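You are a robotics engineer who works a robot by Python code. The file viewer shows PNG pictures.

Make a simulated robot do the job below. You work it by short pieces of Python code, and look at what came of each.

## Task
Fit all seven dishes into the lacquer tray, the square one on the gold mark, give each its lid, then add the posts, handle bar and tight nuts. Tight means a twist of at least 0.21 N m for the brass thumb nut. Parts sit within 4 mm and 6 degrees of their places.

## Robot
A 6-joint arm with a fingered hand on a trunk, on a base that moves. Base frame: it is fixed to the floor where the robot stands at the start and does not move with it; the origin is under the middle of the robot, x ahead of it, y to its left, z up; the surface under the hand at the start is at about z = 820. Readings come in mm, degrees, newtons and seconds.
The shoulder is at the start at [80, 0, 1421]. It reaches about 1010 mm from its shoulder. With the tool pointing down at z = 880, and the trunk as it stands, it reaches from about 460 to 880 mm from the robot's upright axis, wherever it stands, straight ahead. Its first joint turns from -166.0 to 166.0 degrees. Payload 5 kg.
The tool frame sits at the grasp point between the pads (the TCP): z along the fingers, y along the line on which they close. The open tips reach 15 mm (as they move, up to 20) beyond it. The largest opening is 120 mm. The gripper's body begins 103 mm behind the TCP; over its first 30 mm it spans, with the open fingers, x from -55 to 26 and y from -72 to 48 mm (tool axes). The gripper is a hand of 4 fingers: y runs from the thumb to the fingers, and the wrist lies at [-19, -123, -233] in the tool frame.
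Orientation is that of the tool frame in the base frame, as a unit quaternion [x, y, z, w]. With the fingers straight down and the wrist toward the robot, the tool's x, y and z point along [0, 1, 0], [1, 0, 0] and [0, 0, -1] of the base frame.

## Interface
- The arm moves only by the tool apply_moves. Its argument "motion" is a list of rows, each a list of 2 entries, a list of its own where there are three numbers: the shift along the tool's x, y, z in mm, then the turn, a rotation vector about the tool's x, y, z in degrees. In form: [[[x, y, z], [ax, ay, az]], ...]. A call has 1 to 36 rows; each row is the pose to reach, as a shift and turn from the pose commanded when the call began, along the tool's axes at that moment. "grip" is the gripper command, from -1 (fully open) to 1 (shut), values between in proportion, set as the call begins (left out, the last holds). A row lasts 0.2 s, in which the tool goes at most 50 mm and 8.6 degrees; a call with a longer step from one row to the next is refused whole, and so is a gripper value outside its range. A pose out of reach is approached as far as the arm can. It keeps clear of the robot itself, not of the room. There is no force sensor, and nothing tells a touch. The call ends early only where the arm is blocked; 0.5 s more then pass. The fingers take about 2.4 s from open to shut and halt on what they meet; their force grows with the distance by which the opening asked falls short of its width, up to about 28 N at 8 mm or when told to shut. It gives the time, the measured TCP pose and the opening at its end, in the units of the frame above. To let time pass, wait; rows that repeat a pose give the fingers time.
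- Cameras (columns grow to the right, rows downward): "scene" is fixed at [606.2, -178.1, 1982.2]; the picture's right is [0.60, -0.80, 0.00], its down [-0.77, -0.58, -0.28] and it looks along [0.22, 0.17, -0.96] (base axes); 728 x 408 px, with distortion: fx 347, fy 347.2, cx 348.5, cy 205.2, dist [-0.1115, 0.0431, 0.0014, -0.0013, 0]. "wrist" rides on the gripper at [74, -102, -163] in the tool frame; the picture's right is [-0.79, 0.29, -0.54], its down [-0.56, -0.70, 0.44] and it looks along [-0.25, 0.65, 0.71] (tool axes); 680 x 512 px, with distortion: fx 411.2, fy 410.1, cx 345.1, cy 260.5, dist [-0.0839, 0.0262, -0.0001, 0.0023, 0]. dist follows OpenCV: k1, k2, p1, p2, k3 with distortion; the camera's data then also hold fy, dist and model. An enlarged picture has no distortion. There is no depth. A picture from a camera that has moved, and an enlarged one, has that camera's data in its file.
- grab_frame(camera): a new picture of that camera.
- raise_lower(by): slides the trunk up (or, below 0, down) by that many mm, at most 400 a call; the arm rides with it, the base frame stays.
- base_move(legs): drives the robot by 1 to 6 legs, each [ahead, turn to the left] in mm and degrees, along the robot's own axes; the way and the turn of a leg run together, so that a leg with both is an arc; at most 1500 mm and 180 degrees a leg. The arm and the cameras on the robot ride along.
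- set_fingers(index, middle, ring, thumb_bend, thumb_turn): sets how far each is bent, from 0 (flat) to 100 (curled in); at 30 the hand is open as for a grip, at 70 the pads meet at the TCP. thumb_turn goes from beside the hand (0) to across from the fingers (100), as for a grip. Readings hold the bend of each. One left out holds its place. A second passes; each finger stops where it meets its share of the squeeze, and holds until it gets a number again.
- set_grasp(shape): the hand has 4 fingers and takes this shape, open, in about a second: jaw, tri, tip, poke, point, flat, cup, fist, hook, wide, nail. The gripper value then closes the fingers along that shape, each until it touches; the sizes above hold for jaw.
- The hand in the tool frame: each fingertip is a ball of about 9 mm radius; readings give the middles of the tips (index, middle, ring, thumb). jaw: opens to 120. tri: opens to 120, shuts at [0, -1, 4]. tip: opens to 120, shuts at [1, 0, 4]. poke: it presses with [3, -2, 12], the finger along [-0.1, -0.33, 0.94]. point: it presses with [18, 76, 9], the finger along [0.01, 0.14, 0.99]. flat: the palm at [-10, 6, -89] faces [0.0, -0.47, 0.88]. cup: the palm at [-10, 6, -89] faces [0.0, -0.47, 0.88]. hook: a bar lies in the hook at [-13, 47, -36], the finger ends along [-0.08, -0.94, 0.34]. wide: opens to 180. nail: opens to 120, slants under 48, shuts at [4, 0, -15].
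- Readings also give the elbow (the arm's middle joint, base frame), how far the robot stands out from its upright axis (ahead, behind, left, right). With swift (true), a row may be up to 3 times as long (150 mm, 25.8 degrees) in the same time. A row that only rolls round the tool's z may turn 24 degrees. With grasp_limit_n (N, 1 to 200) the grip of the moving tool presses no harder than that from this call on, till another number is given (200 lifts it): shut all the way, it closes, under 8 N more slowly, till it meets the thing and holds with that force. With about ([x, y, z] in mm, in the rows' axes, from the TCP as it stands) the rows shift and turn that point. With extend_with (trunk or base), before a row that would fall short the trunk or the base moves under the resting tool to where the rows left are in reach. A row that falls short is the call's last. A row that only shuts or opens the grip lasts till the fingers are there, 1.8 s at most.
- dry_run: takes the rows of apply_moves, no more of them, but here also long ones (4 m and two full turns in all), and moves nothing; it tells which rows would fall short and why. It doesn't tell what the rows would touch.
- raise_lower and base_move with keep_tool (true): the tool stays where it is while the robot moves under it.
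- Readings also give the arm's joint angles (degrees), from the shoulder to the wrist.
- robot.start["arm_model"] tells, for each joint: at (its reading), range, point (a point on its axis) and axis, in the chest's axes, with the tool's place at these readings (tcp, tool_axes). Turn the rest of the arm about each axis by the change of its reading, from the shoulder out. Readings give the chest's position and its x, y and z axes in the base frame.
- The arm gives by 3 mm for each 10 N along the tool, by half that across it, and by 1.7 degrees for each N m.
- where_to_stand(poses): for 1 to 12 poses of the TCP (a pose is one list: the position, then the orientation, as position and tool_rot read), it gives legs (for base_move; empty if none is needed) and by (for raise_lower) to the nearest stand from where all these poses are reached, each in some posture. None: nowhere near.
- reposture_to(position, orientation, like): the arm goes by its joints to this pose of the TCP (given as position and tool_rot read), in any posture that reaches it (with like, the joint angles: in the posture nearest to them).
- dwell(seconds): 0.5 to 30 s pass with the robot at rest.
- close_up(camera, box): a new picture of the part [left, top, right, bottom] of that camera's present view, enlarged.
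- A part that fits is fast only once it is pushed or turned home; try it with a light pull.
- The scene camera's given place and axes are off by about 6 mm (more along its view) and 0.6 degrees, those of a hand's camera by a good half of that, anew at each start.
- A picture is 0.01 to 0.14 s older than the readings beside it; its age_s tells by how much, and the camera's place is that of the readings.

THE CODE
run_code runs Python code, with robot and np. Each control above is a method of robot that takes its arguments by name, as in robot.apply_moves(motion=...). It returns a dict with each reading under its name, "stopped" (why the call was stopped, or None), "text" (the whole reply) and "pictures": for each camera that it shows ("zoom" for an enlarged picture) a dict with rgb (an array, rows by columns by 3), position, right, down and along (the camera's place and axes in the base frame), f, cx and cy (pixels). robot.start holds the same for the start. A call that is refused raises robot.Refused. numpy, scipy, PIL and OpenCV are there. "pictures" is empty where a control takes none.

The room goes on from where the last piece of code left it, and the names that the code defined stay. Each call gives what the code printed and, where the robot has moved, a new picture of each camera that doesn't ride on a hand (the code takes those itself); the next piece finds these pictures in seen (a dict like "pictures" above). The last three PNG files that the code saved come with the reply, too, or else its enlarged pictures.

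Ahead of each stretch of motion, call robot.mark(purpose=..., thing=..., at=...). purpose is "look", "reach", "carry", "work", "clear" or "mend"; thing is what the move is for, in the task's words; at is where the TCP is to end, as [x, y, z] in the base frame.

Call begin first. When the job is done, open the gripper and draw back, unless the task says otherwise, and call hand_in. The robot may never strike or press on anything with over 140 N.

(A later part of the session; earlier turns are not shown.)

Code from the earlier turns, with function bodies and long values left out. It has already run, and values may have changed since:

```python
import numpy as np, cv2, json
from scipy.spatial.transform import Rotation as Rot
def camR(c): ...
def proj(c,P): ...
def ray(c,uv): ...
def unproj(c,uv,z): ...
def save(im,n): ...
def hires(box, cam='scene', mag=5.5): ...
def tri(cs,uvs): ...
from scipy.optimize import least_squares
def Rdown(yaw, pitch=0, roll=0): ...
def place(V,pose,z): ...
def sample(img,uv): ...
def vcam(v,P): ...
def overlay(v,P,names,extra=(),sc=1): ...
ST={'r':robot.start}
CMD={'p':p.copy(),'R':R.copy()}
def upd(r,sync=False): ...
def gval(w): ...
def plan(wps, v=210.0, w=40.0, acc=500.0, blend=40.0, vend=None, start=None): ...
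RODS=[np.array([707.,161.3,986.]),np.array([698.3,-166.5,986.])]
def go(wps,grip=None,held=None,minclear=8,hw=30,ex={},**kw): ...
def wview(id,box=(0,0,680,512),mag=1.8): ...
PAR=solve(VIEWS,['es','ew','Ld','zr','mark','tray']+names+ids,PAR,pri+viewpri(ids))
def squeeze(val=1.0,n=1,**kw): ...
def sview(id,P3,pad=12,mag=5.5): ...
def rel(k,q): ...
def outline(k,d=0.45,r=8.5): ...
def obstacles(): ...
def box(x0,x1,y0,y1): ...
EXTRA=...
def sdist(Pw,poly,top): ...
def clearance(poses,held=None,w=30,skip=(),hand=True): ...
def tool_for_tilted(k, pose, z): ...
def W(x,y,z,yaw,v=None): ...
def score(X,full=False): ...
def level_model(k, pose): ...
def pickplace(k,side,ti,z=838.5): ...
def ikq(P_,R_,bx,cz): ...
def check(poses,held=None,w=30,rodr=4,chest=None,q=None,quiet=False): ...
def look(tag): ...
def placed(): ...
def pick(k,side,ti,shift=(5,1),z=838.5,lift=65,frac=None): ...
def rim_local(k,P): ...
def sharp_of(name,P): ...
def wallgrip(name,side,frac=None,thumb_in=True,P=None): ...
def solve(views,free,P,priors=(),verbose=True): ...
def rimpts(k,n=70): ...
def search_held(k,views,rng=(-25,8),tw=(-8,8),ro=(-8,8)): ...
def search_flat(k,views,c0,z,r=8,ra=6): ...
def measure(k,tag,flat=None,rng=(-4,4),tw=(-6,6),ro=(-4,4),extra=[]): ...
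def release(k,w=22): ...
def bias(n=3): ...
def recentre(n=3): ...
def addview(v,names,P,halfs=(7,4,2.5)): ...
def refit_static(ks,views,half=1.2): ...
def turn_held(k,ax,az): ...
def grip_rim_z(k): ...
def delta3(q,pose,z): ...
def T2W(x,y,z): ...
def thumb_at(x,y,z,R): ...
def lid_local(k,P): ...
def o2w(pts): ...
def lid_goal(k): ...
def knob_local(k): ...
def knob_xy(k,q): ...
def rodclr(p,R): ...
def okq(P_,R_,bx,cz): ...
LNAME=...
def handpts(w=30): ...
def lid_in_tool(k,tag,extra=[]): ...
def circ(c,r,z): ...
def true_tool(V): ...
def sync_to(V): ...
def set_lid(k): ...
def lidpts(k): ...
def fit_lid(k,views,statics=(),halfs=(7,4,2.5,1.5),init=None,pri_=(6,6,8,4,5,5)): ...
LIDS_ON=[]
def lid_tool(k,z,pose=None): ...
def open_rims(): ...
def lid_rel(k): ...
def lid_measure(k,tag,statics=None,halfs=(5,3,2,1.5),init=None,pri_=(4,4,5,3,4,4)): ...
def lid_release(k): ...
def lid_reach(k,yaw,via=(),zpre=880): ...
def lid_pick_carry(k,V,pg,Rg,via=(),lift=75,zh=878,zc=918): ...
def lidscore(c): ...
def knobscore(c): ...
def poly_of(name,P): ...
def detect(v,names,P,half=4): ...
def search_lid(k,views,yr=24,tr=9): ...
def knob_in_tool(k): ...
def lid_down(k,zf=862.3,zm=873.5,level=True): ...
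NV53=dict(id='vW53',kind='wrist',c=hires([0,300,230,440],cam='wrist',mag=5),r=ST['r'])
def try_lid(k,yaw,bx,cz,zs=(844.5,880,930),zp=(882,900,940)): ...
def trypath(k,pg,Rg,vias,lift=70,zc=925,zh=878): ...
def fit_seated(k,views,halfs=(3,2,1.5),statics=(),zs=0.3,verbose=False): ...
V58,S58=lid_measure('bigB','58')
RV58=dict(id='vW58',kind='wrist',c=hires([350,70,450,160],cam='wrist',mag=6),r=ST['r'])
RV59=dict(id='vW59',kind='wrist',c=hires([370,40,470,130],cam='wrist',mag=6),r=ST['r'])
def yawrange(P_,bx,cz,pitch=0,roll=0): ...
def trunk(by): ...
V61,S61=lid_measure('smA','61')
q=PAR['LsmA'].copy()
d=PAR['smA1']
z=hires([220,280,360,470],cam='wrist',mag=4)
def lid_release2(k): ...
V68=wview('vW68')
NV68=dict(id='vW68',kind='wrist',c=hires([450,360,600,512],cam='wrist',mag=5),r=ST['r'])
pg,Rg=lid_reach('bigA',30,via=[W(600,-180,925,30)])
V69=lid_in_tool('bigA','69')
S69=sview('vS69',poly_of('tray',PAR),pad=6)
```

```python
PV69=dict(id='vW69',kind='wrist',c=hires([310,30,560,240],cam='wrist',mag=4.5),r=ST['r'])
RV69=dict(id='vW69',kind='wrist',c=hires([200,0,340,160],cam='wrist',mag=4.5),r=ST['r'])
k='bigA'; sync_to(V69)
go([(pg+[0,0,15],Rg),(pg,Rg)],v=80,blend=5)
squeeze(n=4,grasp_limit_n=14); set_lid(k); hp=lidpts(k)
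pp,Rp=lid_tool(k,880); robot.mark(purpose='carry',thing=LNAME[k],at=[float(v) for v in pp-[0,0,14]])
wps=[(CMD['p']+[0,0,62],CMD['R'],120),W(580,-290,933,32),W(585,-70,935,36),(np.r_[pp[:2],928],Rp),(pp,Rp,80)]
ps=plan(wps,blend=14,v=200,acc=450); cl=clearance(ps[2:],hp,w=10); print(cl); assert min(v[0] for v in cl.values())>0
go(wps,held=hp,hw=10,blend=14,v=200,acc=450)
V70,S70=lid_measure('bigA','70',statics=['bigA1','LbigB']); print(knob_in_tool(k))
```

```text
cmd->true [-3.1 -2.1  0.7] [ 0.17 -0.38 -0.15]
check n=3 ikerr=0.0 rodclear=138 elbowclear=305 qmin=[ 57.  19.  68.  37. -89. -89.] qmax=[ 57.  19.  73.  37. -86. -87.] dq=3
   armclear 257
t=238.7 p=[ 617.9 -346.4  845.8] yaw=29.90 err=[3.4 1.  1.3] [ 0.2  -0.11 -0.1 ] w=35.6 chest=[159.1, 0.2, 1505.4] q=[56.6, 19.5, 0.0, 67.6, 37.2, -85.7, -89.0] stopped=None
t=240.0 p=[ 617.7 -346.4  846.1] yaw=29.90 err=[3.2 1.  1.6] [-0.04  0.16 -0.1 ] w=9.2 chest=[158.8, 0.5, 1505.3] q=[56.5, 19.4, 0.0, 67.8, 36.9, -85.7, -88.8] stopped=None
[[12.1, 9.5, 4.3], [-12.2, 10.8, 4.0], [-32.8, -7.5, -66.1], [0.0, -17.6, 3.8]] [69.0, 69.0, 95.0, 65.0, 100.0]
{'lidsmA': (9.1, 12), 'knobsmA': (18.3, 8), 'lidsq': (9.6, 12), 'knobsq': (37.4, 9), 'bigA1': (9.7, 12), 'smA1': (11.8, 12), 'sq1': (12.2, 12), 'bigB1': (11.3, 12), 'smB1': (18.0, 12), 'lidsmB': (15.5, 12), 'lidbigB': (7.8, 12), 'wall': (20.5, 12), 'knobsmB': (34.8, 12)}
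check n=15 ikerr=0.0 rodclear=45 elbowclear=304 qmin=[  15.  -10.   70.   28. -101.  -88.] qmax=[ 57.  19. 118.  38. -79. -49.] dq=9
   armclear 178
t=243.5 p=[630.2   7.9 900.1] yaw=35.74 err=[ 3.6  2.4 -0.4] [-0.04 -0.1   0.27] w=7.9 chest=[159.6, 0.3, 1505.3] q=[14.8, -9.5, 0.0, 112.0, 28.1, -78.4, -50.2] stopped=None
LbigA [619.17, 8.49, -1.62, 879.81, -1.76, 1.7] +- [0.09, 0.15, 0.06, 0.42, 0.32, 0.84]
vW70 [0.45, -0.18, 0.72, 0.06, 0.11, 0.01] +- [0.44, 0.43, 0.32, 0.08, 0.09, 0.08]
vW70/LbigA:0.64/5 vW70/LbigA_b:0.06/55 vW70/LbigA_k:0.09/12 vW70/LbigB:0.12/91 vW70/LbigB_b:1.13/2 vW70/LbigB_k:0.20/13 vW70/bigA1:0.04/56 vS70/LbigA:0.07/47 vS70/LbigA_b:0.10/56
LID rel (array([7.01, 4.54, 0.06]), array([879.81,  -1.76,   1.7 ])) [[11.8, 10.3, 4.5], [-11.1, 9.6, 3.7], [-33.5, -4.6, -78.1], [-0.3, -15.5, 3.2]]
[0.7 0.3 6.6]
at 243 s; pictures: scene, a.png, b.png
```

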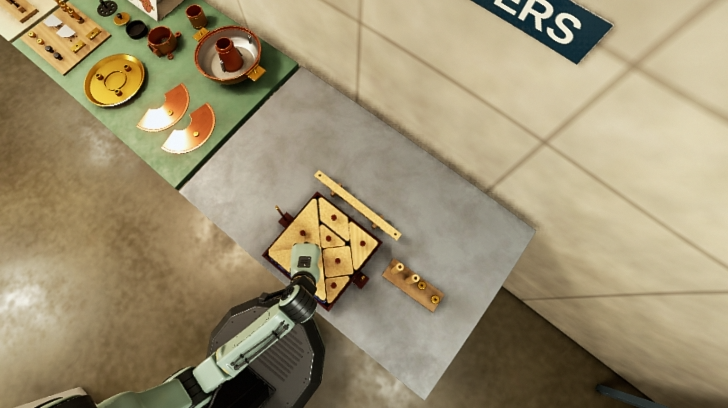

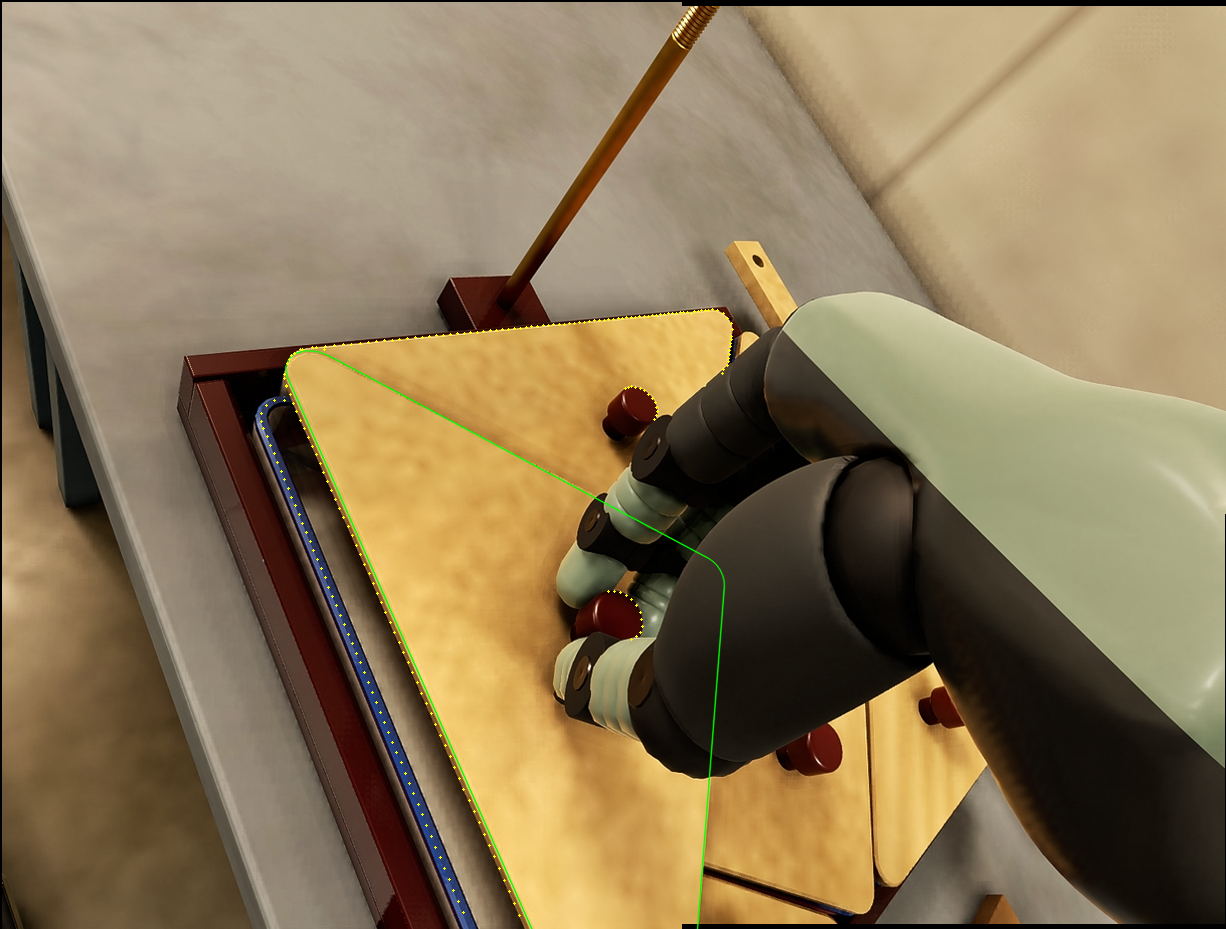

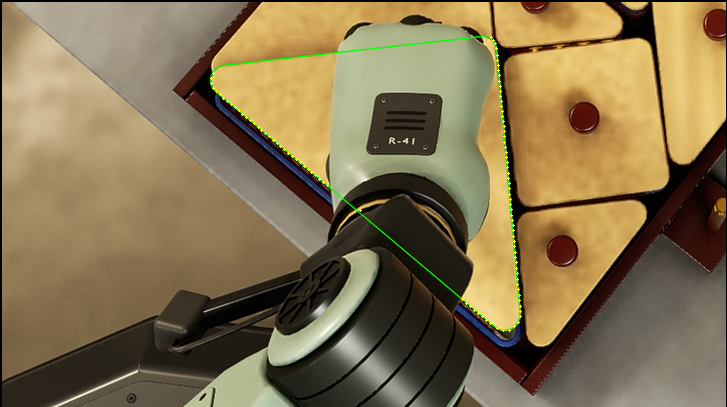

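```python
q=PAR['LbigA'].copy(); d=PAR['bigA1']
go([delta3(q,d,875),delta3(q,d,862.8)],v=30,w=15,blend=2,hw=10)
V71,S71=lid_measure('bigA','71',statics=['LbigB'],init=np.r_[d,864,0,0],halfs=(3,2,1.5)); print(knob_in_tool('bigA'))
```

```text
check n=4 ikerr=0.0 rodclear=120 elbowclear=361 qmin=[ 17. -11. 110.  30. -78. -55.] qmax=[ 18. -11. 112.  32. -76. -52.] dq=2
   armclear 171
t=244.5 p=[621.6   2.6 885.5] yaw=35.48 err=[2.6 2.3 1.9] [-0.03  0.04  0.08] w=7.9 chest=[159.2, 0.3, 1505.4] q=[17.8, -11.1, 0.0, 110.0, 31.8, -75.5, -54.6] stopped=None
LbigA [611.79, 4.05, -1.89, 862.8, -0.22, -0.27] +- [0.08, 0.11, 0.06, 0.4, 0.2, 0.35]
vW71 [-0.8, -0.02, -0.16, 0.05, 0.17, 0.0] +- [0.47, 0.44, 0.3, 0.08, 0.08, 0.1]
vW71/LbigA:0.03/51 vW71/LbigA_b:0.05/55 vW71/LbigA_k:0.21/13 vW71/LbigB:0.13/92 vW71/LbigB_b:1.10/39 vW71/LbigB_k:1.07/13 vS71/LbigA:0.07/73 vS71/LbigA_b:0.08/56
LID rel (array([-0.37,  0.11, -0.21]), array([ 8.628e+02, -2.200e-01, -2.700e-01])) [[12.3, 9.4, 4.9], [-10.8, 10.8, 3.6], [-33.5, -4.6, -78.1], [-0.3, -15.5, 3.2]]
[0.5 0.8 8.7]
at 245 s; pictures: scene, a.png, b.png
```

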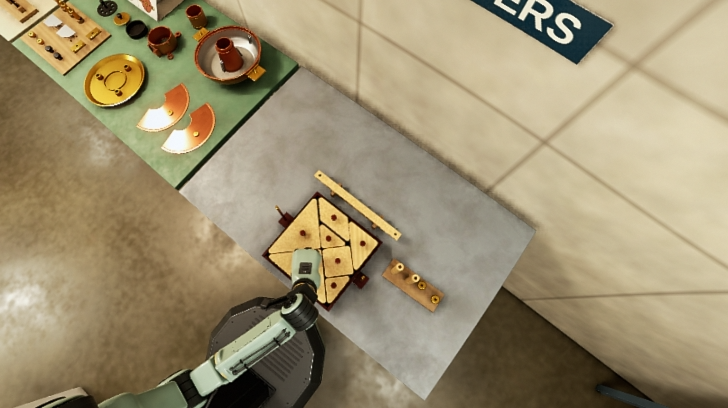

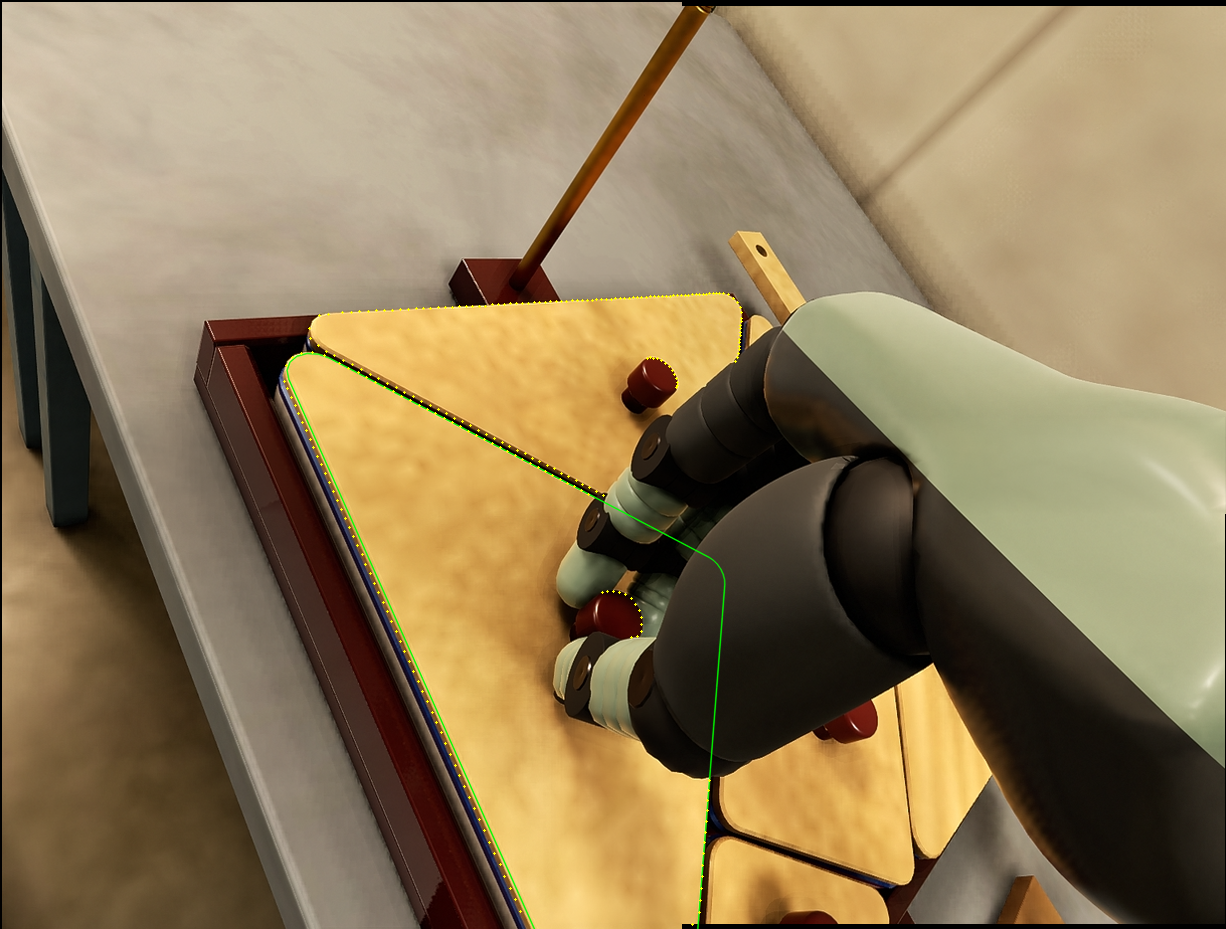

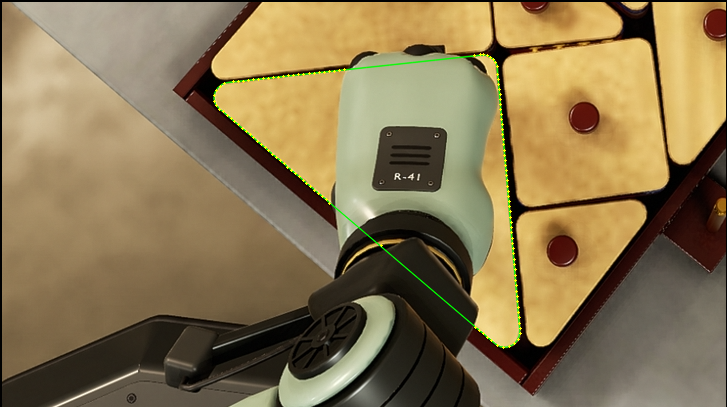

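```python
SB=sview('vSB',np.array([[740,-420,816],[830,-420,816],[830,-190,816],[740,-190,816],[785,-232,965],[785,-300,965],[698,-166,990],[670,-190,820]]),pad=5,mag=6)
save(SB['c']['rgb'],'a.png'); save(PV69['c']['rgb'],'b.png'); save(RV69['c']['rgb'],'c.png')
```

```text
at 245 s; pictures: a.png, b.png, c.png
```

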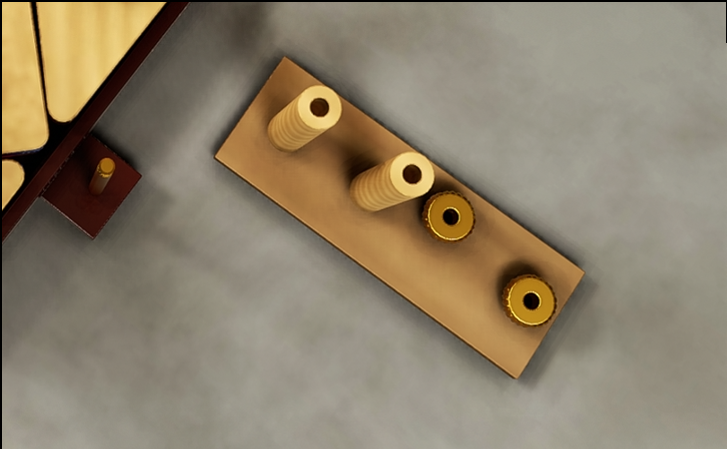

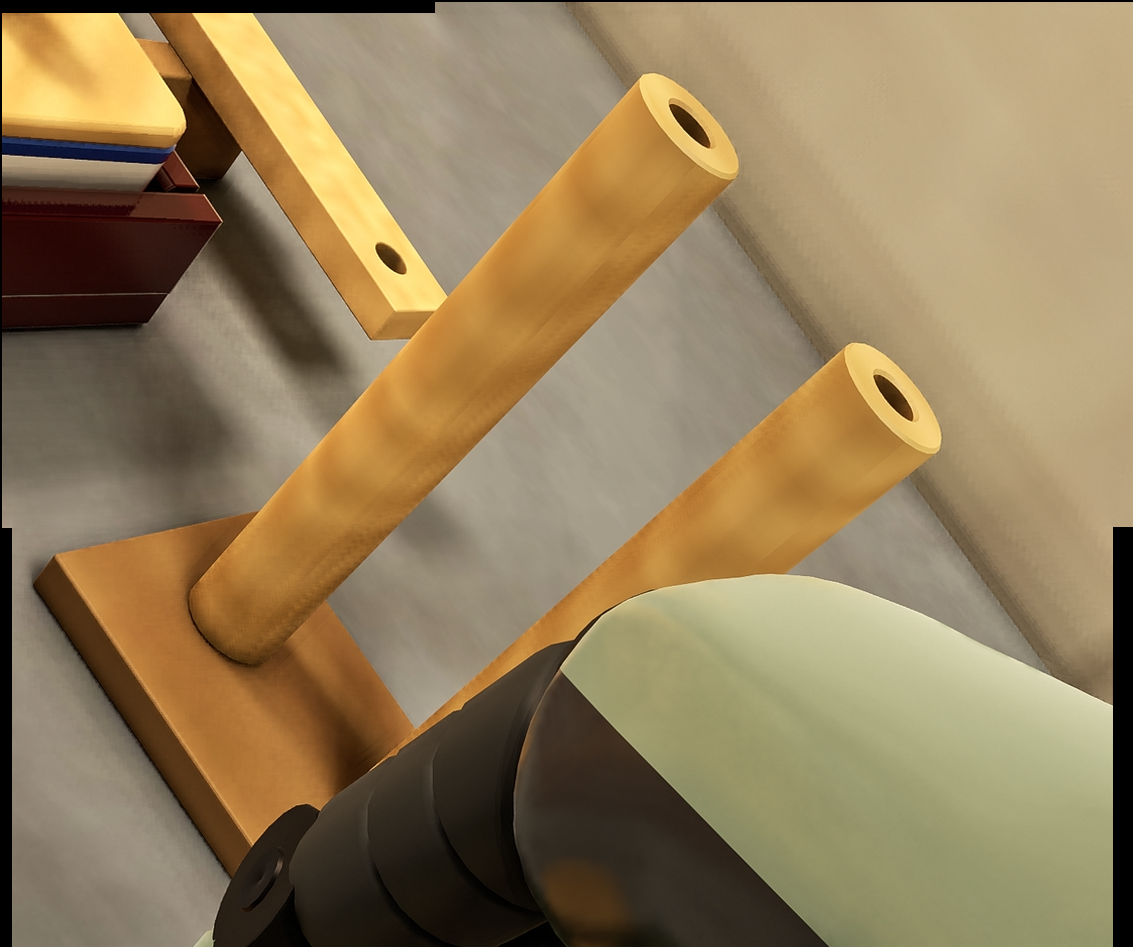

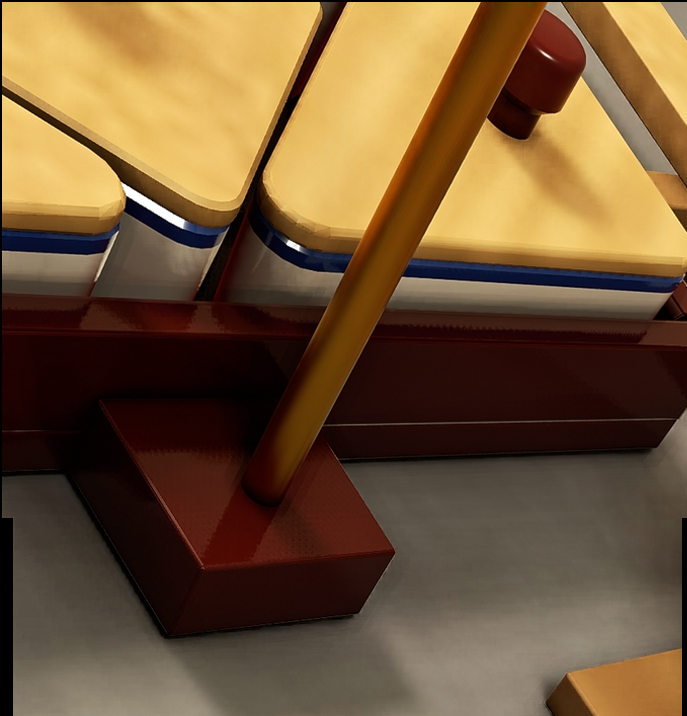

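```python
from scipy.ndimage import gaussian_filter, gaussian_filter1d, map_coordinates
def axis_of(q):
    R=Rot.from_rotvec(np.radians([q[3],q[4],0])).as_matrix(); return np.array(q[:3],float),R
# dims: post [R,L,bore], rod [r,threadlen,tipr], nut [R, topflatR, bore, H]
PAR['dpost']=np.array([12.,130,5.0]); PAR['drod']=np.array([4.,22,2.7]); PAR['dnut']=np.array([13.5,12.,4.3,11.])
def feats(n,Q):
    if n.startswith('post'):
        R,L,b=Q['dpost']; return {'sil':('sil',-3,-L+3,R),'bore':('circ',-1.0,b,'all'),'topfar':('circ',-0.8,R,'far'),'bot':('circ',-L,R,'near')}
    if n.startswith('rod'):
        r,tl,tr=Q['drod']; return {'sil':('sil',-tl-3,-150,r),'tip':('circ',0,tr,'far'),'tipall':('circ',0,tr,'all')}
    if n.startswith('nut'):
        R,tf,b,H=Q['dnut']; return {'bore':('circ',-0.3,b,'all'),'topfar':('circ',-1,R,'far'),'sil':('sil',-1.5,-H+1.5,R),'bot':('circ',-H,R,'near'),'flat':('circ',0,tf,'all')}
def curve(c,q,f,rng=None):
    C,R=axis_of(q); a=R[:,2]; o=np.asarray(c['position'])
    if f[0]=='sil':
        z0,z1=(f[1],f[2]) if rng is None else rng
        zs=np.linspace(z0,z1,max(4,int(abs(z1-z0)/2))); A=C+zs[:,None]*a
        w=(o-C)-((o-C)@a)*a; D=np.linalg.norm(w); w/=D; s=np.cross(a,w); cs_=min(f[3]/D,1); sn=np.sqrt(1-cs_**2)
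        U=np.r_[np.tile(cs_*w+sn*s,(len(zs),1)),np.tile(cs_*w-sn*s,(len(zs),1))]; Pp=np.r_[A,A]+f[3]*U
        return Pp,np.tile(a,(len(Pp),1)),U
    th=np.linspace(0,2*np.pi,48,endpoint=False); U=np.cos(th)[:,None]*R[:,0]+np.sin(th)[:,None]*R[:,1]; Pp=C+f[1]*a+f[2]*U; T=np.cross(a,U)
    w=(o-C)-((o-C)@a)*a; D=np.linalg.norm(w); w/=D; dd=U@w-f[2]/D
    m={'all':np.ones(48,bool),'far':dd<-0.15,'near':dd>0.15}[f[3]]
    return Pp[m],T[m],U[m]
def cdetect(v,n,fs,Q,half=2,thr=10,warm=30,mask=None):
    c=vcam(v,Q); im=v['c'].setdefault('sm',gaussian_filter(v['c']['rgb'].astype(np.float32),(0.7,0.7,0))); F=feats(n,Q); out=[]; h,w=im.shape[:2]
    valid=v['c'].setdefault('valid',cv2.erode((v['c']['rgb'].max(2)>0).astype(np.uint8),np.ones((5,5))).astype(np.float32))
    for fid in fs:
        rng=None
        if isinstance(fid,tuple): fid,rng=fid[0],fid[1:]
        Pp,T,U=curve(c,Q[n],F[fid],rng)
        if len(Pp)==0: continue
        dep=(Pp-c['position'])@camR(c)[2]; uv=proj(c,Pp); t=proj(c,Pp+0.1*T)-uv; t/=np.linalg.norm(t,axis=1,keepdims=True); nr=np.c_[t[:,1],-t[:,0]]
        nr*=np.sign(((proj(c,Pp+0.1*U)-uv)*nr).sum(1))[:,None]; sc=c['f']/dep; pts=[]
        for i in range(len(Pp)):
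            if dep[i]<20: continue
            hp_=max(half*sc[i],2.5); s=np.arange(-np.ceil(hp_)-4,np.ceil(hp_)+4.1,0.5); xy=uv[i]+s[:,None]*nr[i]
            if xy.min()<2 or xy[:,0].max()>w-3 or xy[:,1].max()>h-3 or np.nanmin(sample(valid,xy))<1: continue
            pr=np.mean([np.stack([sample(im[...,k_],xy+d_*t[i]) for k_ in range(3)],1) for d_ in (-1,0,1)],0)
            g=np.linalg.norm(gaussian_filter1d(pr,1.6,axis=0,order=1),axis=1); g2=g*np.exp(-0.5*(s/hp_)**2); g2[np.abs(s)>hp_]=0; j=g2.argmax()
            if j<6 or j>len(s)-7 or g[j]<max(g[j-1],g[j+1]) or np.linalg.norm(pr[j+5]-pr[j-5])<thr: continue
            ins=pr[j+6] if fid=='bore' else pr[j-6]
            if ins[0]-ins[2]<warm: continue
            den=g[j-1]-2*g[j]+g[j+1]; dj=np.clip(0.5*(g[j-1]-g[j+1])/den,-1,1) if den<0 else 0
            p_=uv[i]+nr[i]*(s[j]+0.5*dj)
            if mask is not None and not mask(p_): continue
            pts.append(p_)
        if pts:
            pts=np.array(pts); out.append((n,fid,ray(c,pts)@camR(c).T,pts))
    return out
def cres(c,q,f,dc):
    C,R=axis_of(q); a=R[:,2]; o=np.asarray(c['position']); d=dc@camR(c)
    if f[0]=='sil':
        m=np.cross(d,a); m/=np.linalg.norm(m,axis=1,keepdims=True); return np.abs(m@(C-o))-f[3]
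    Cc=C+f[1]*a; X=o+d*(((Cc-o)@a)/(d@a))[:,None]; r=np.linalg.norm(X-Cc,axis=1); u=(X-Cc)/r[:,None]; m=np.cross(np.cross(a,u),d); m/=np.linalg.norm(m,axis=1,keepdims=True)
    return (r-f[2])*np.abs((u*m).sum(1))
def csolve(views,free,P,priors=(),verbose=True,sig=0.2):
    keys=list(free); sz=[len(P[k]) for k in keys]
    def unpack(x):
        Q=dict(P); o=0
        for k,s in zip(keys,sz): Q[k]=x[o:o+s]; o+=s
        return Q
    def res(x,split=False):
        Q=unpack(x); out=[]; lab=[]
        for v in views:
            c=vcam(v,Q)
            for n,fid,dc,_ in v.get('cobs',[]):
                r=cres(c,Q[n],feats(n,Q)[fid],dc); lab.append((v['id'],n,fid,r)); r=r/sig
                out.append(np.sign(r)*np.sqrt(2*np.log1p(r*r/2))*min(0.6,(10/len(r))**.5))
        if split: return lab
        for f in priors: out.append(np.atleast_1d(f(Q)))
        return np.concatenate(out)
    s=least_squares(res,np.concatenate([P[k] for k in keys]),x_scale='jac',max_nfev=80)
    Q=unpack(s.x); SD=unpack(np.sqrt(np.diag(np.linalg.pinv(s.jac.T@s.jac))))
    if verbose:
        for k in keys: print(k,np.round(Q[k],2).tolist(),'+-',np.round(SD[k],2).tolist())
        print(' '.join(f"{a}/{n}.{fid}:{np.median(r):+.2f}~{np.median(abs(r)):.2f}/{len(r)}" for a,n,fid,r in res(s.x,True)))
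    return Q
def coverlay(v,names,Q=None,sc=1):
    Q=PAR if Q is None else Q; c=vcam(v,Q); im=v['c']['rgb'].copy()
    if sc!=1: im=cv2.resize(im,None,fx=sc,fy=sc,interpolation=cv2.INTER_CUBIC)
    for n in names:
        for fid,f in feats(n,Q).items():
            Pp=curve(c,Q[n],f)[0]
            if len(Pp)==0: continue
            Pp=Pp[(Pp-c['position'])@camR(c)[2]>20]
            for p in (proj(c,Pp)+.5)*sc-.5 if len(Pp) else []:
                if np.abs(p).max()<1e4: cv2.circle(im,tuple((p*16).round().astype(int).tolist()),14,(0,255,0),-1,cv2.LINE_AA,4)
    for n,fid,d,uv in v.get('cobs',[]):
        for p in uv: cv2.circle(im,tuple((((p+.5)*sc-.5)*16).round().astype(int).tolist()),12,(255,0,255),-1,cv2.LINE_AA,4)
    return im
c1=vcam(SB,PAR); c2=vcam(PV69,PAR)
for a,b in (((319,107),(690,124)),((412,174),(893,395))): print(tri([c1,c2],[a,b]))
print(unproj(c2,[(190,605),(250,663)],828),unproj(c1,[(216,157),(284,57),(584,272),(517,378)],828))
print(tri([c1,c2],[(216,157),(56,555)]),tri([c1,c2],[(216,157),(34,585)])[0])
c3=vcam(NV53,PAR); c4=vcam(NV68,PAR)
print(tri([c1,c3],[(531,301),(771,381)]),tri([c1,c4],[(451,216),(550,627)]))
```

```text
(array([ 785.19004594, -228.48987278,  956.1459197 ]), [0.04471337827521268, 0.044713378275269014])
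(array([ 785.75268905, -283.56760713,  956.23042729]), [0.10374721371451287, 0.10374721371466249])
[[ 775.06650013 -223.54719455  828.        ]
 [ 780.97877058 -239.76503853  828.        ]] [[ 750.47309062 -205.12323175  828.        ]
 [ 818.86973864 -203.63156743  828.        ]
 [ 821.27262983 -402.33430011  828.        ]
 [ 752.51771572 -403.24877102  828.        ]]
(array([ 750.6048137 , -204.9654804 ,  825.95758952]), [0.24582843816487365, 0.24582843816487307]) [ 751.71968251 -204.98969594  815.91668347]
(array([ 788.2697719 , -384.325016  ,  844.25105093]), [0.08139084169292507, 0.08139084169272943]) (array([ 799.82355591, -325.68385908,  842.46496386]), [0.20507545430561927, 0.20507545430569515])
at 245 s; pictures: none, as the robot has not moved
```

```python
PAR['post1']=np.array([785.2,-228.5,957.,0,0]); PAR['post2']=np.array([785.7,-283.6,957.,0,0])
PAR['nut1']=np.array([799.8,-325.7,843.5,0,0]); PAR['nut2']=np.array([788.3,-384.3,843.5,0,0])
PAR['dpost']=np.array([12.,131,5.0]); PAR['dnut']=np.array([14,12.3,4.2,11.])
vert=lambda n,s=0.05:(lambda Q:Q[n][3:]/s)
def near(n,q0,s): 
    q0=np.array(q0,float); return lambda Q:(Q[n]-q0)/np.array(s)
for h in (2,1.2,0.8):
    SB['cobs']=sum([cdetect(SB,n,['bore','topfar'],PAR,h) for n in ('post1','post2')],[])
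    PV69['cobs']=cdetect(PV69,'post1',['bore','topfar','sil','bot'],PAR,h)+cdetect(PV69,'post2',['bore','topfar',('sil',-3,-35)],PAR,h)
    NV68['cobs']=cdetect(NV68,'post2',[('sil',-95,-128),'bot'],PAR,h)
    PAR.update(csolve([SB,PV69,NV68],['post1','post2','dpost'],PAR,[vert('post1'),vert('post2')],verbose=h==0.8))
for h in (1.5,1.0,0.7):
    SB['cobs']=sum([cdetect(SB,n,['bore'],PAR,h,warm=10) for n in ('nut1','nut2')],[])
    NV53['cobs']=cdetect(NV53,'nut2',['bore','flat'],PAR,h,warm=10)+cdetect(NV53,'nut1',['bore','flat'],PAR,h,warm=10)
    NV68['cobs']=cdetect(NV68,'nut1',['bore','topfar','sil','bot'],PAR,h,warm=10)
    PAR.update(csolve([SB,NV53,NV68],['nut1','nut2','dnut'],PAR,[vert('nut1'),vert('nut2')],verbose=h==0.7))
save(coverlay(PV69,['post1','post2']),'a.png'); save(coverlay(NV68,['nut1','post2']),'b.png'); save(coverlay(NV53,['nut1','nut2']),'c.png')
```

```text
post1 [785.29, -228.61, 956.99, -0.08, -0.02] +- [0.08, 0.06, 0.07, 0.04, 0.05]
post2 [785.74, -283.66, 957.13, -0.05, 0.02] +- [0.07, 0.05, 0.07, 0.04, 0.04]
dpost [10.92, 130.82, 4.66] +- [0.03, 0.11, 0.04]
vSB/post1.bore:+0.06~0.06/42 vSB/post1.topfar:-0.10~0.11/21 vSB/post2.bore:+0.04~0.08/39 vSB/post2.topfar:-0.11~0.15/21 vW69/post1.bore:-0.16~0.16/44 vW69/post1.topfar:+0.06~0.09/18 vW69/post1.sil:+0.06~0.09/111 vW69/post1.bot:+0.01~0.08/16 vW69/post2.bore:-0.16~0.16/36 vW69/post2.topfar:+0.04~0.08/19 vW69/post2.sil:+0.02~0.08/29 vW68/post2.sil:+0.02~0.03/32 vW68/post2.bot:-0.01~0.02/21
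nut1 [799.67, -325.7, 842.6, -0.0, -0.0] +- [0.12, 0.1, 0.11, 0.05, 0.05]
nut2 [786.05, -381.84, 855.58, -0.0, 0.0] +- [0.45, 0.43, 2.2, 0.05, 0.05]
dnut [13.8, 11.7, 4.14, 10.56] +- [0.11, 0.12, 0.07, 0.17]
vW53/nut2.bore:-0.00~0.01/28 vW53/nut2.flat:+0.00~0.04/39 vW53/nut1.bore:-0.06~0.07/10 vW53/nut1.flat:-0.03~0.12/21 vW68/nut1.bore:+0.01~0.04/39 vW68/nut1.topfar:-0.09~0.17/21 vW68/nut1.sil:+0.07~0.12/7 vW68/nut1.bot:+0.00~0.10/18
at 245 s; pictures: a.png, b.png, c.png
```

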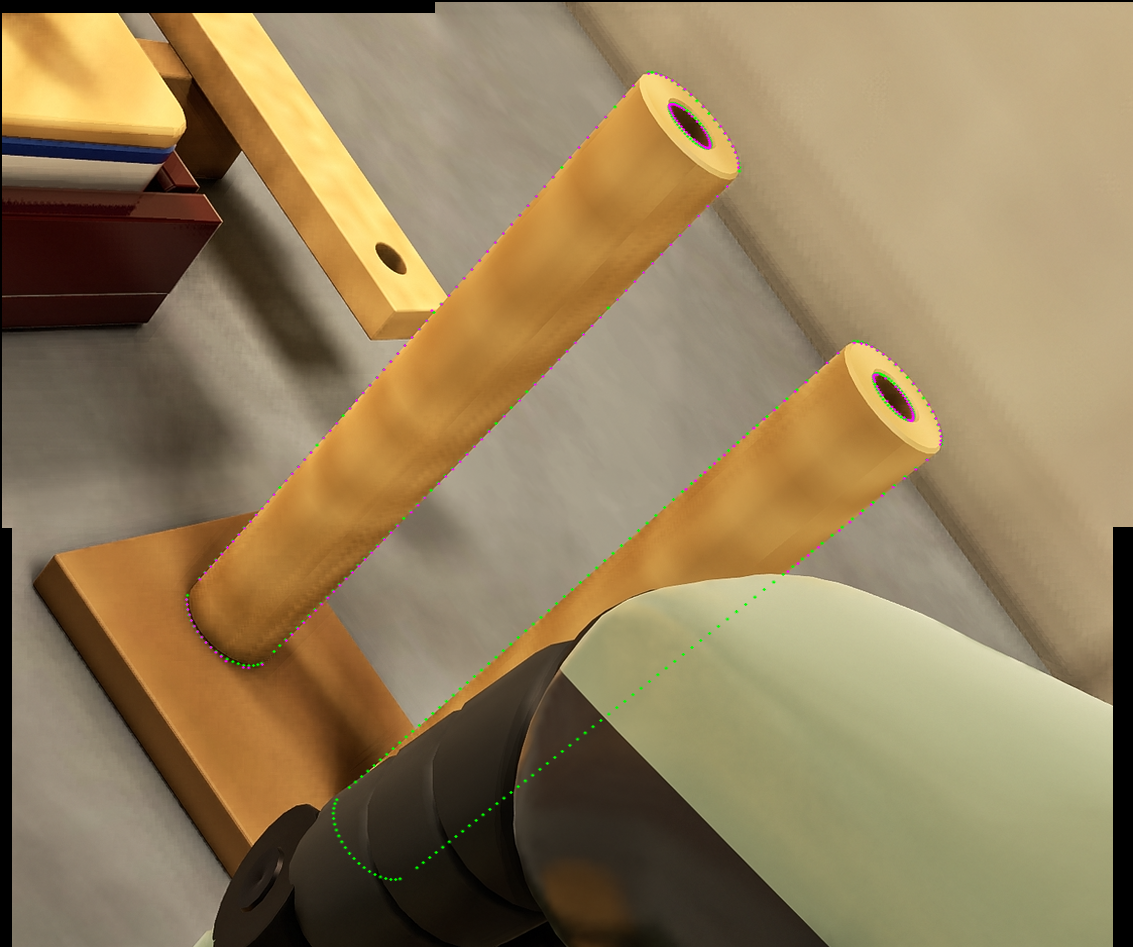

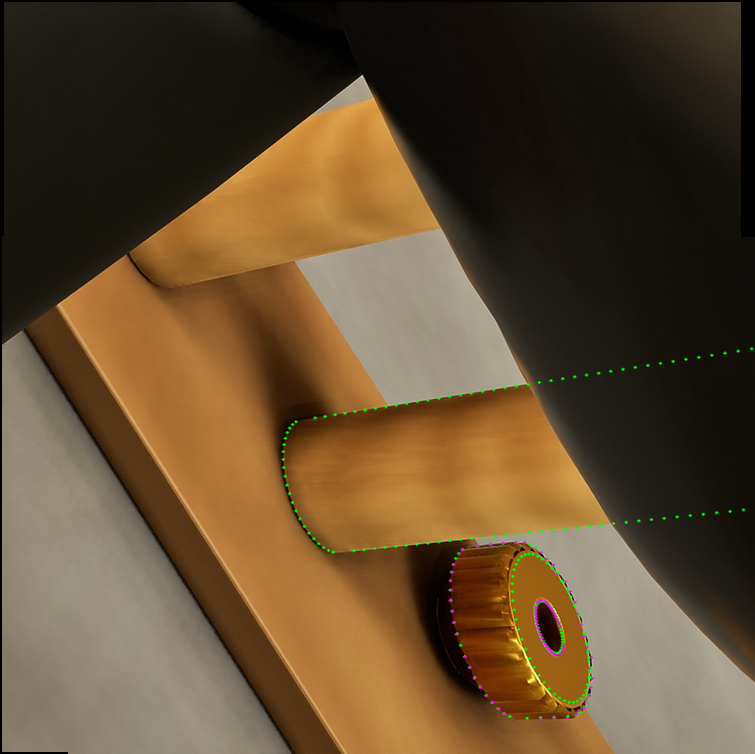

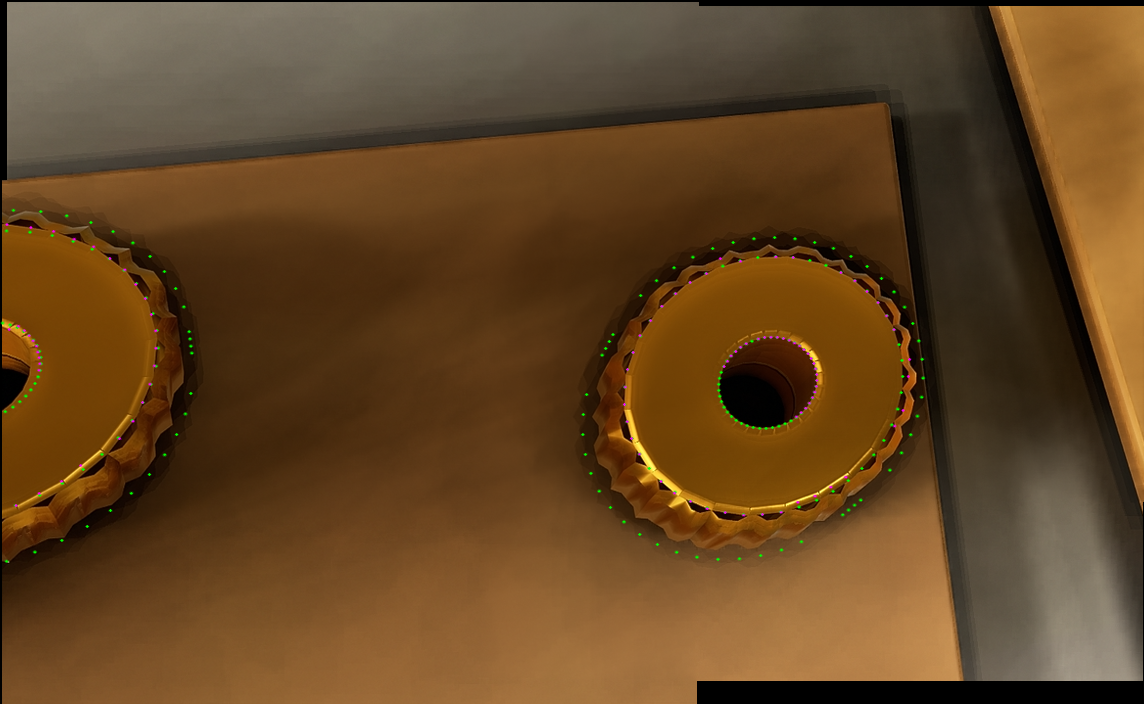

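```python
def mkvalid(v):
    blk=(v['c']['rgb'].max(2)==0).astype(np.uint8); n_,lab=cv2.connectedComponents(blk); b=set(np.r_[lab[0],lab[-1],lab[:,0],lab[:,-1]])-{0}
    v['c']['valid']=cv2.erode((~np.isin(lab,list(b))).astype(np.uint8),np.ones((5,5))).astype(np.float32); return v
for v in (SB,NV53,NV68): mkvalid(v)
PAR['nut2']=np.array([788.3,-384.3,843.5,0,0]); PAR['dnut']=np.array([13.8,12.3,4.3,10.5])
for h in (1.5,1.0,0.7):
    SB['cobs']=sum([cdetect(SB,n,['bore'],PAR,h,warm=10) for n in ('nut1','nut2')],[])
    NV53['cobs']=cdetect(NV53,'nut2',['bore','flat'],PAR,h,warm=10)+cdetect(NV53,'nut1',['bore','flat'],PAR,h,warm=10)
    NV68['cobs']=cdetect(NV68,'nut1',['bore','topfar','sil','bot'],PAR,h,warm=10)
    PAR.update(csolve([SB,NV53,NV68],['nut1','nut2','dnut'],PAR,[vert('nut1'),vert('nut2'),lambda Q:(Q['nut1'][2]-Q['nut2'][2])/0.05],verbose=h==0.7))
print(RODS)
SL=mkvalid(sview('vSL',np.array([[707,161,830],[707,161,990]]),pad=5,mag=6))
c1=vcam(SL,PAR); c2=vcam(RV58,PAR); c3=vcam(RV59,PAR)
save(coverlay(SL,[],sc=1),'a.png'); save(RV59['c']['rgb'],'b.png'); print(proj(c1,[[707,161,988]]),proj(c2,[[707,161,988]]),proj(c3,[[707,161,988]]))
```

```text
nut1 [799.36, -325.35, 842.87, -0.0, 0.0] +- [0.08, 0.07, 0.1, 0.05, 0.05]
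nut2 [788.55, -384.42, 842.87, -0.0, -0.0] +- [0.06, 0.07, 0.12, 0.05, 0.05]
dnut [13.65, 12.48, 4.31, 10.68] +- [0.12, 0.07, 0.04, 0.2]
vSB/nut1.bore:-0.03~0.05/45 vSB/nut2.bore:+0.03~0.09/41 vW53/nut2.bore:+0.05~0.05/46 vW53/nut2.flat:+0.08~0.10/42 vW53/nut1.bore:-0.43~0.43/9 vW53/nut1.flat:-0.20~0.43/15 vW68/nut1.bore:-0.10~0.14/43 vW68/nut1.topfar:-0.08~0.18/18 vW68/nut1.sil:+0.12~0.12/6 vW68/nut1.bot:-0.02~0.13/17
[array([707. , 161.3, 986. ]), array([ 698.3, -166.5,  986. ])]
[[341.22227142 166.53324886]] [[399.45863485 154.30445908]] [[401.64886523 150.04372508]]
at 245 s; pictures: a.png, b.png
```

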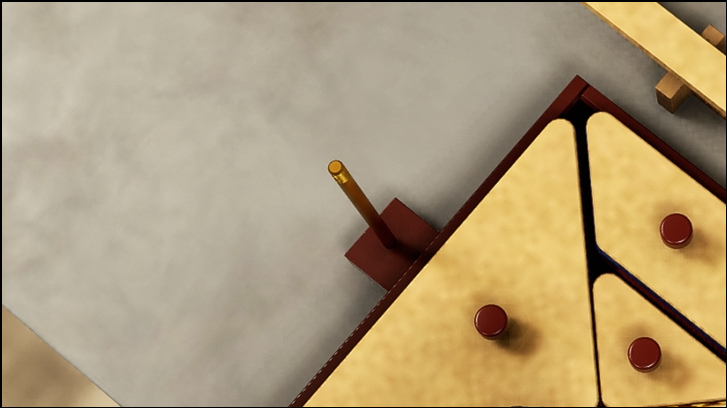

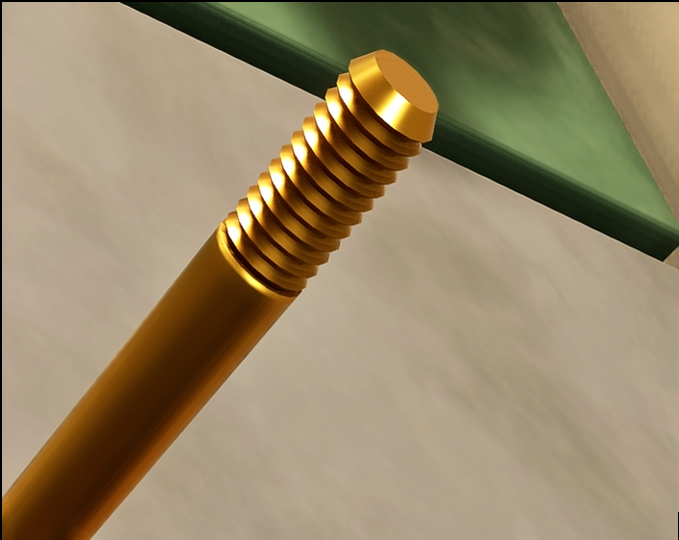

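```python
X,e=tri([c1,c2,c3],[(335,166),(402,94),(408,80)]); print(X,e)
PAR['rodL']=np.r_[X,0,0]; PAR['rodR']=np.r_[unproj(vcam(SB,PAR),[(105,164)],X[2])[0],0,0]; print(PAR['rodR'])
PAR['drod']=np.array([4.,20,2.8])
for v in (RV58,RV59,RV69,V61,V70,V58): mkvalid(v)
for h in (2,1.2,0.8):
    SL['cobs']=cdetect(SL,'rodL',['sil'],PAR,h,warm=15); SB['cobs']=cdetect(SB,'rodR',[('sil',-30,-140)],PAR,h,warm=15)
    RV58['cobs']=cdetect(RV58,'rodL',['tip',('sil',-24,-55)],PAR,h,warm=15); RV59['cobs']=cdetect(RV59,'rodL',['tip',('sil',-24,-55)],PAR,h,warm=15)
    V61['cobs']=cdetect(V61,'rodL',[('sil',-24,-130)],PAR,h,warm=15)+cdetect(V61,'rodR',[('sil',-65,-140)],PAR,h,warm=15)
    V70['cobs']=cdetect(V70,'rodL',[('sil',-24,-130)],PAR,h,warm=15)
    RV69['cobs']=cdetect(RV69,'rodR',[('sil',-65,-145)],PAR,h,warm=15)
    PAR.update(csolve([SL,SB,RV58,RV59,V61,V70,RV69],['rodL','rodR','drod'],PAR,[vert('rodL',.3),vert('rodR',.3),lambda Q:(Q['rodL'][2]-Q['rodR'][2])/0.05,lambda Q:(Q['drod'][1]-20)/.1],verbose=h==0.8))
print(np.linalg.norm(PAR['rodL'][:2]-PAR['rodR'][:2]),(PAR['rodL'][:2]+PAR['rodR'][:2])/2,np.degrees(np.arctan2(*(PAR['rodL'][:2]-PAR['rodR'][:2])[::-1]))-90,PAR['tray'])
save(coverlay(RV59,['rodL']),'a.png'); save(coverlay(SB,['rodR'],sc=3)[300:800,100:600],'b.png'); save(coverlay(RV69,['rodR']),'c.png')
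# heights along the left rod: thread end
c3=vcam(RV59,PAR); zs=np.arange(PAR['rodL'][2],960,-2.); print(np.c_[zs,proj(c3,[[*PAR['rodL'][:2],z] for z in zs])].round(0))
```

```text
[704.82120457 162.58258345 991.62802827] [0.25374323376621216, 0.13270636776351433, 0.23648936004922888]
[ 695.4473809  -160.34911644  991.62802827    0.            0.        ]
rodL [704.86, 162.72, 991.61, 0.04, -0.12] +- [0.18, 0.2, 0.16, 0.14, 0.11]
rodR [694.91, -161.39, 991.61, -0.04, -0.09] +- [0.42, 0.17, 0.17, 0.1, 0.22]
drod [3.92, 20.0, 2.8] +- [0.03, 0.1, 0.22]
vSL/rodL.sil:-0.04~0.04/122 vSB/rodR.sil:+0.04~0.06/97 vW58/rodL.tip:-0.09~0.09/21 vW58/rodL.sil:+0.02~0.02/21 vW59/rodL.tip:+0.07~0.07/20 vW59/rodL.sil:-0.01~0.12/16 vW61/rodL.sil:-0.05~0.06/96 vW61/rodR.sil:+0.01~0.09/55 vW70/rodL.sil:-0.03~0.04/103 vW69/rodR.sil:+0.07~0.07/77
324.2648731069914 [6.99883888e+02 6.67928230e-01] -1.75859422189842 [ 7.00206824e+02  4.70002769e-01 -1.65234816e+00  2.80427305e+02
  8.49584428e+02]
[[992. 408.  83.]
 [990. 388. 106.]
 [988. 370. 129.]
 [986. 351. 151.]
 [984. 333. 173.]
 [982. 315. 195.]
 [980. 297. 216.]
 [978. 280. 237.]
 [976. 262. 258.]
 [974. 246. 278.]
 [972. 229. 298.]
 [970. 213. 318.]
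 [968. 197. 338.]
 [966. 181. 357.]
 [964. 165. 376.]
 [962. 150. 394.]]
at 245 s; pictures: a.png, b.png, c.png
```

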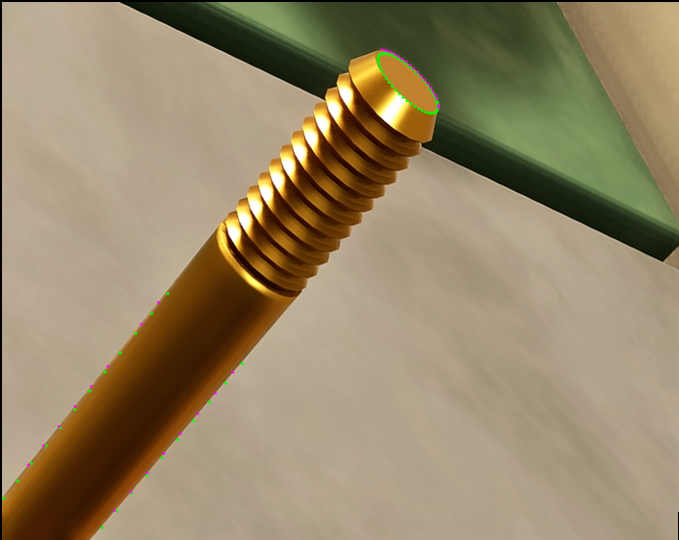

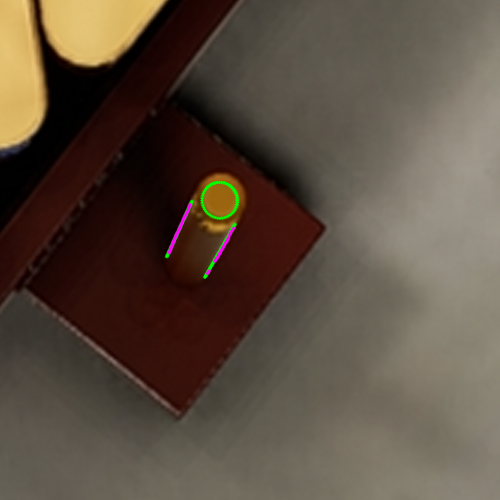

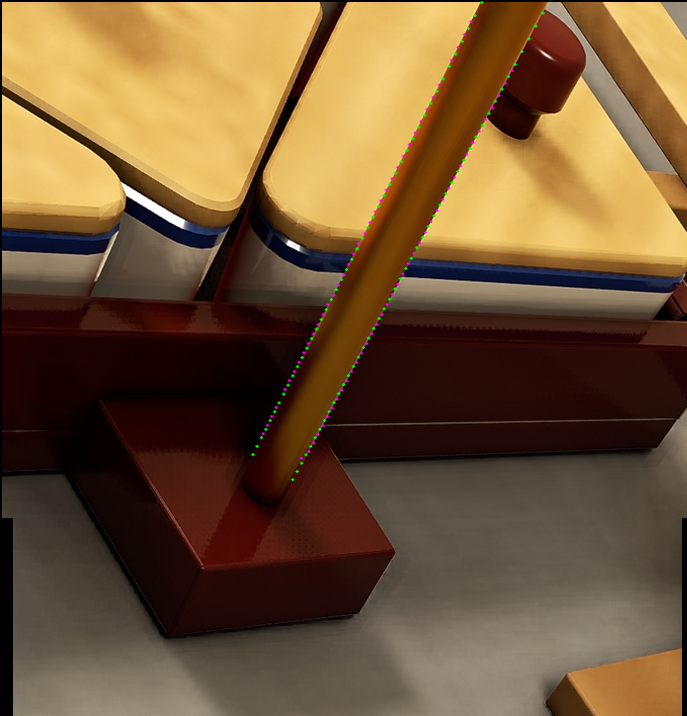

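```python
PAR['rodL']=np.array([704.87,162.6,991.6,0,0]); PAR['rodR']=np.array([695.3,-161.4,991.6,0,0])
RODS[0][:]=PAR['rodL'][:3]; RODS[1][:]=PAR['rodR'][:3]
print(unproj(vcam(RV69,PAR),[(203,568),(394,551),(100,399)],834), unproj(vcam(RV69,PAR),[(168,636),(357,615)],816))
c=vcam(RV69,PAR); print([ (z,proj(c,[[695.3,-161.4-4,z]]).round()) for z in (832,834,836)])
for cz in (1505,1560):
  for P_,ys in (([785.3,-228.6,942],(-20,0,20)),([785.7,-283.7,942],(-20,0,)),([785.3,-228.6,1120],(-20,0,20)),([704.9,162.6,1120],(0,20,40)),([695.3,-161.4,1120],(-20,0)),([700,0,1120],(0,15))):
    print(cz,P_,[(y,ikq(P_,Rdown(y),160,cz)[0].round().tolist()) for y in ys])
```

```text
[[ 674.63346146 -175.41890228  834.        ]
 [ 718.03077162 -176.46334968  834.        ]
 [ 675.86535316 -138.10694359  834.        ]] [[ 674.63121067 -175.40148347  816.        ]
 [ 718.29863059 -176.82174664  816.        ]]
[(832, array([[264., 521.]])), (834, array([[269., 514.]])), (836, array([[273., 506.]]))]
1505 [785.3, -228.6, 942] [(-20, [26.0, 14.0, 93.0, 4.0, -69.0, -6.0]), (0, [30.0, 16.0, 89.0, 19.0, -73.0, -31.0]), (20, [33.0, 21.0, 81.0, 29.0, -80.0, -53.0])]
1505 [785.7, -283.7, 942] [(-20, [32.0, 17.0, 87.0, 7.0, -68.0, -12.0]), (0, [36.0, 21.0, 82.0, 22.0, -72.0, -37.0])]
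1505 [785.3, -228.6, 1120] [(-20, [26.0, 23.0, 110.0, 4.0, -97.0, -4.0]), (0, [30.0, 26.0, 106.0, 18.0, -98.0, -22.0]), (20, [33.0, 30.0, 99.0, 30.0, -103.0, -40.0])]
1505 [704.9, 162.6, 1120] [(0, [-23.0, 12.0, 128.0, -14.0, -105.0, 15.0]), (20, [-16.0, 12.0, 128.0, 2.0, -104.0, -3.0]), (40, [-10.0, 14.0, 125.0, 18.0, -105.0, -20.0])]
1505 [695.3, -161.4, 1120] [(-20, [22.0, 11.0, 130.0, 1.0, -104.0, -2.0]), (0, [29.0, 13.0, 127.0, 17.0, -106.0, -19.0])]
1505 [700, 0, 1120] [(0, [3.0, 9.0, 134.0, 2.0, -105.0, -2.0]), (15, [8.0, 10.0, 132.0, 14.0, -106.0, -15.0])]
1560 [785.3, -228.6, 942] [(-20, [26.0, 13.0, 84.0, 4.0, -60.0, -7.0]), (0, [30.0, 16.0, 80.0, 20.0, -64.0, -34.0]), (20, [33.0, 21.0, 72.0, 31.0, -72.0, -58.0])]
1560 [785.7, -283.7, 942] [(-20, [32.0, 17.0, 79.0, 8.0, -59.0, -13.0]), (0, [36.0, 20.0, 73.0, 23.0, -64.0, -40.0])]
1560 [785.3, -228.6, 1120] [(-20, [26.0, 19.0, 106.0, 3.0, -88.0, -5.0]), (0, [30.0, 22.0, 102.0, 18.0, -91.0, -25.0]), (20, [33.0, 26.0, 95.0, 29.0, -96.0, -44.0])]
1560 [704.9, 162.6, 1120] [(0, [-23.0, 7.0, 124.0, -14.0, -96.0, 17.0]), (20, [-16.0, 7.0, 124.0, 2.0, -94.0, -3.0]), (40, [-10.0, 9.0, 121.0, 18.0, -96.0, -23.0])]
1560 [695.3, -161.4, 1120] [(-20, [22.0, 6.0, 125.0, 1.0, -94.0, -2.0]), (0, [29.0, 8.0, 122.0, 17.0, -97.0, -21.0])]
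1560 [700, 0, 1120] [(0, [3.0, 3.0, 129.0, 2.0, -95.0, -2.0]), (15, [8.0, 4.0, 127.0, 14.0, -97.0, -17.0])]
at 245 s; pictures: none, as the robot has not moved
```

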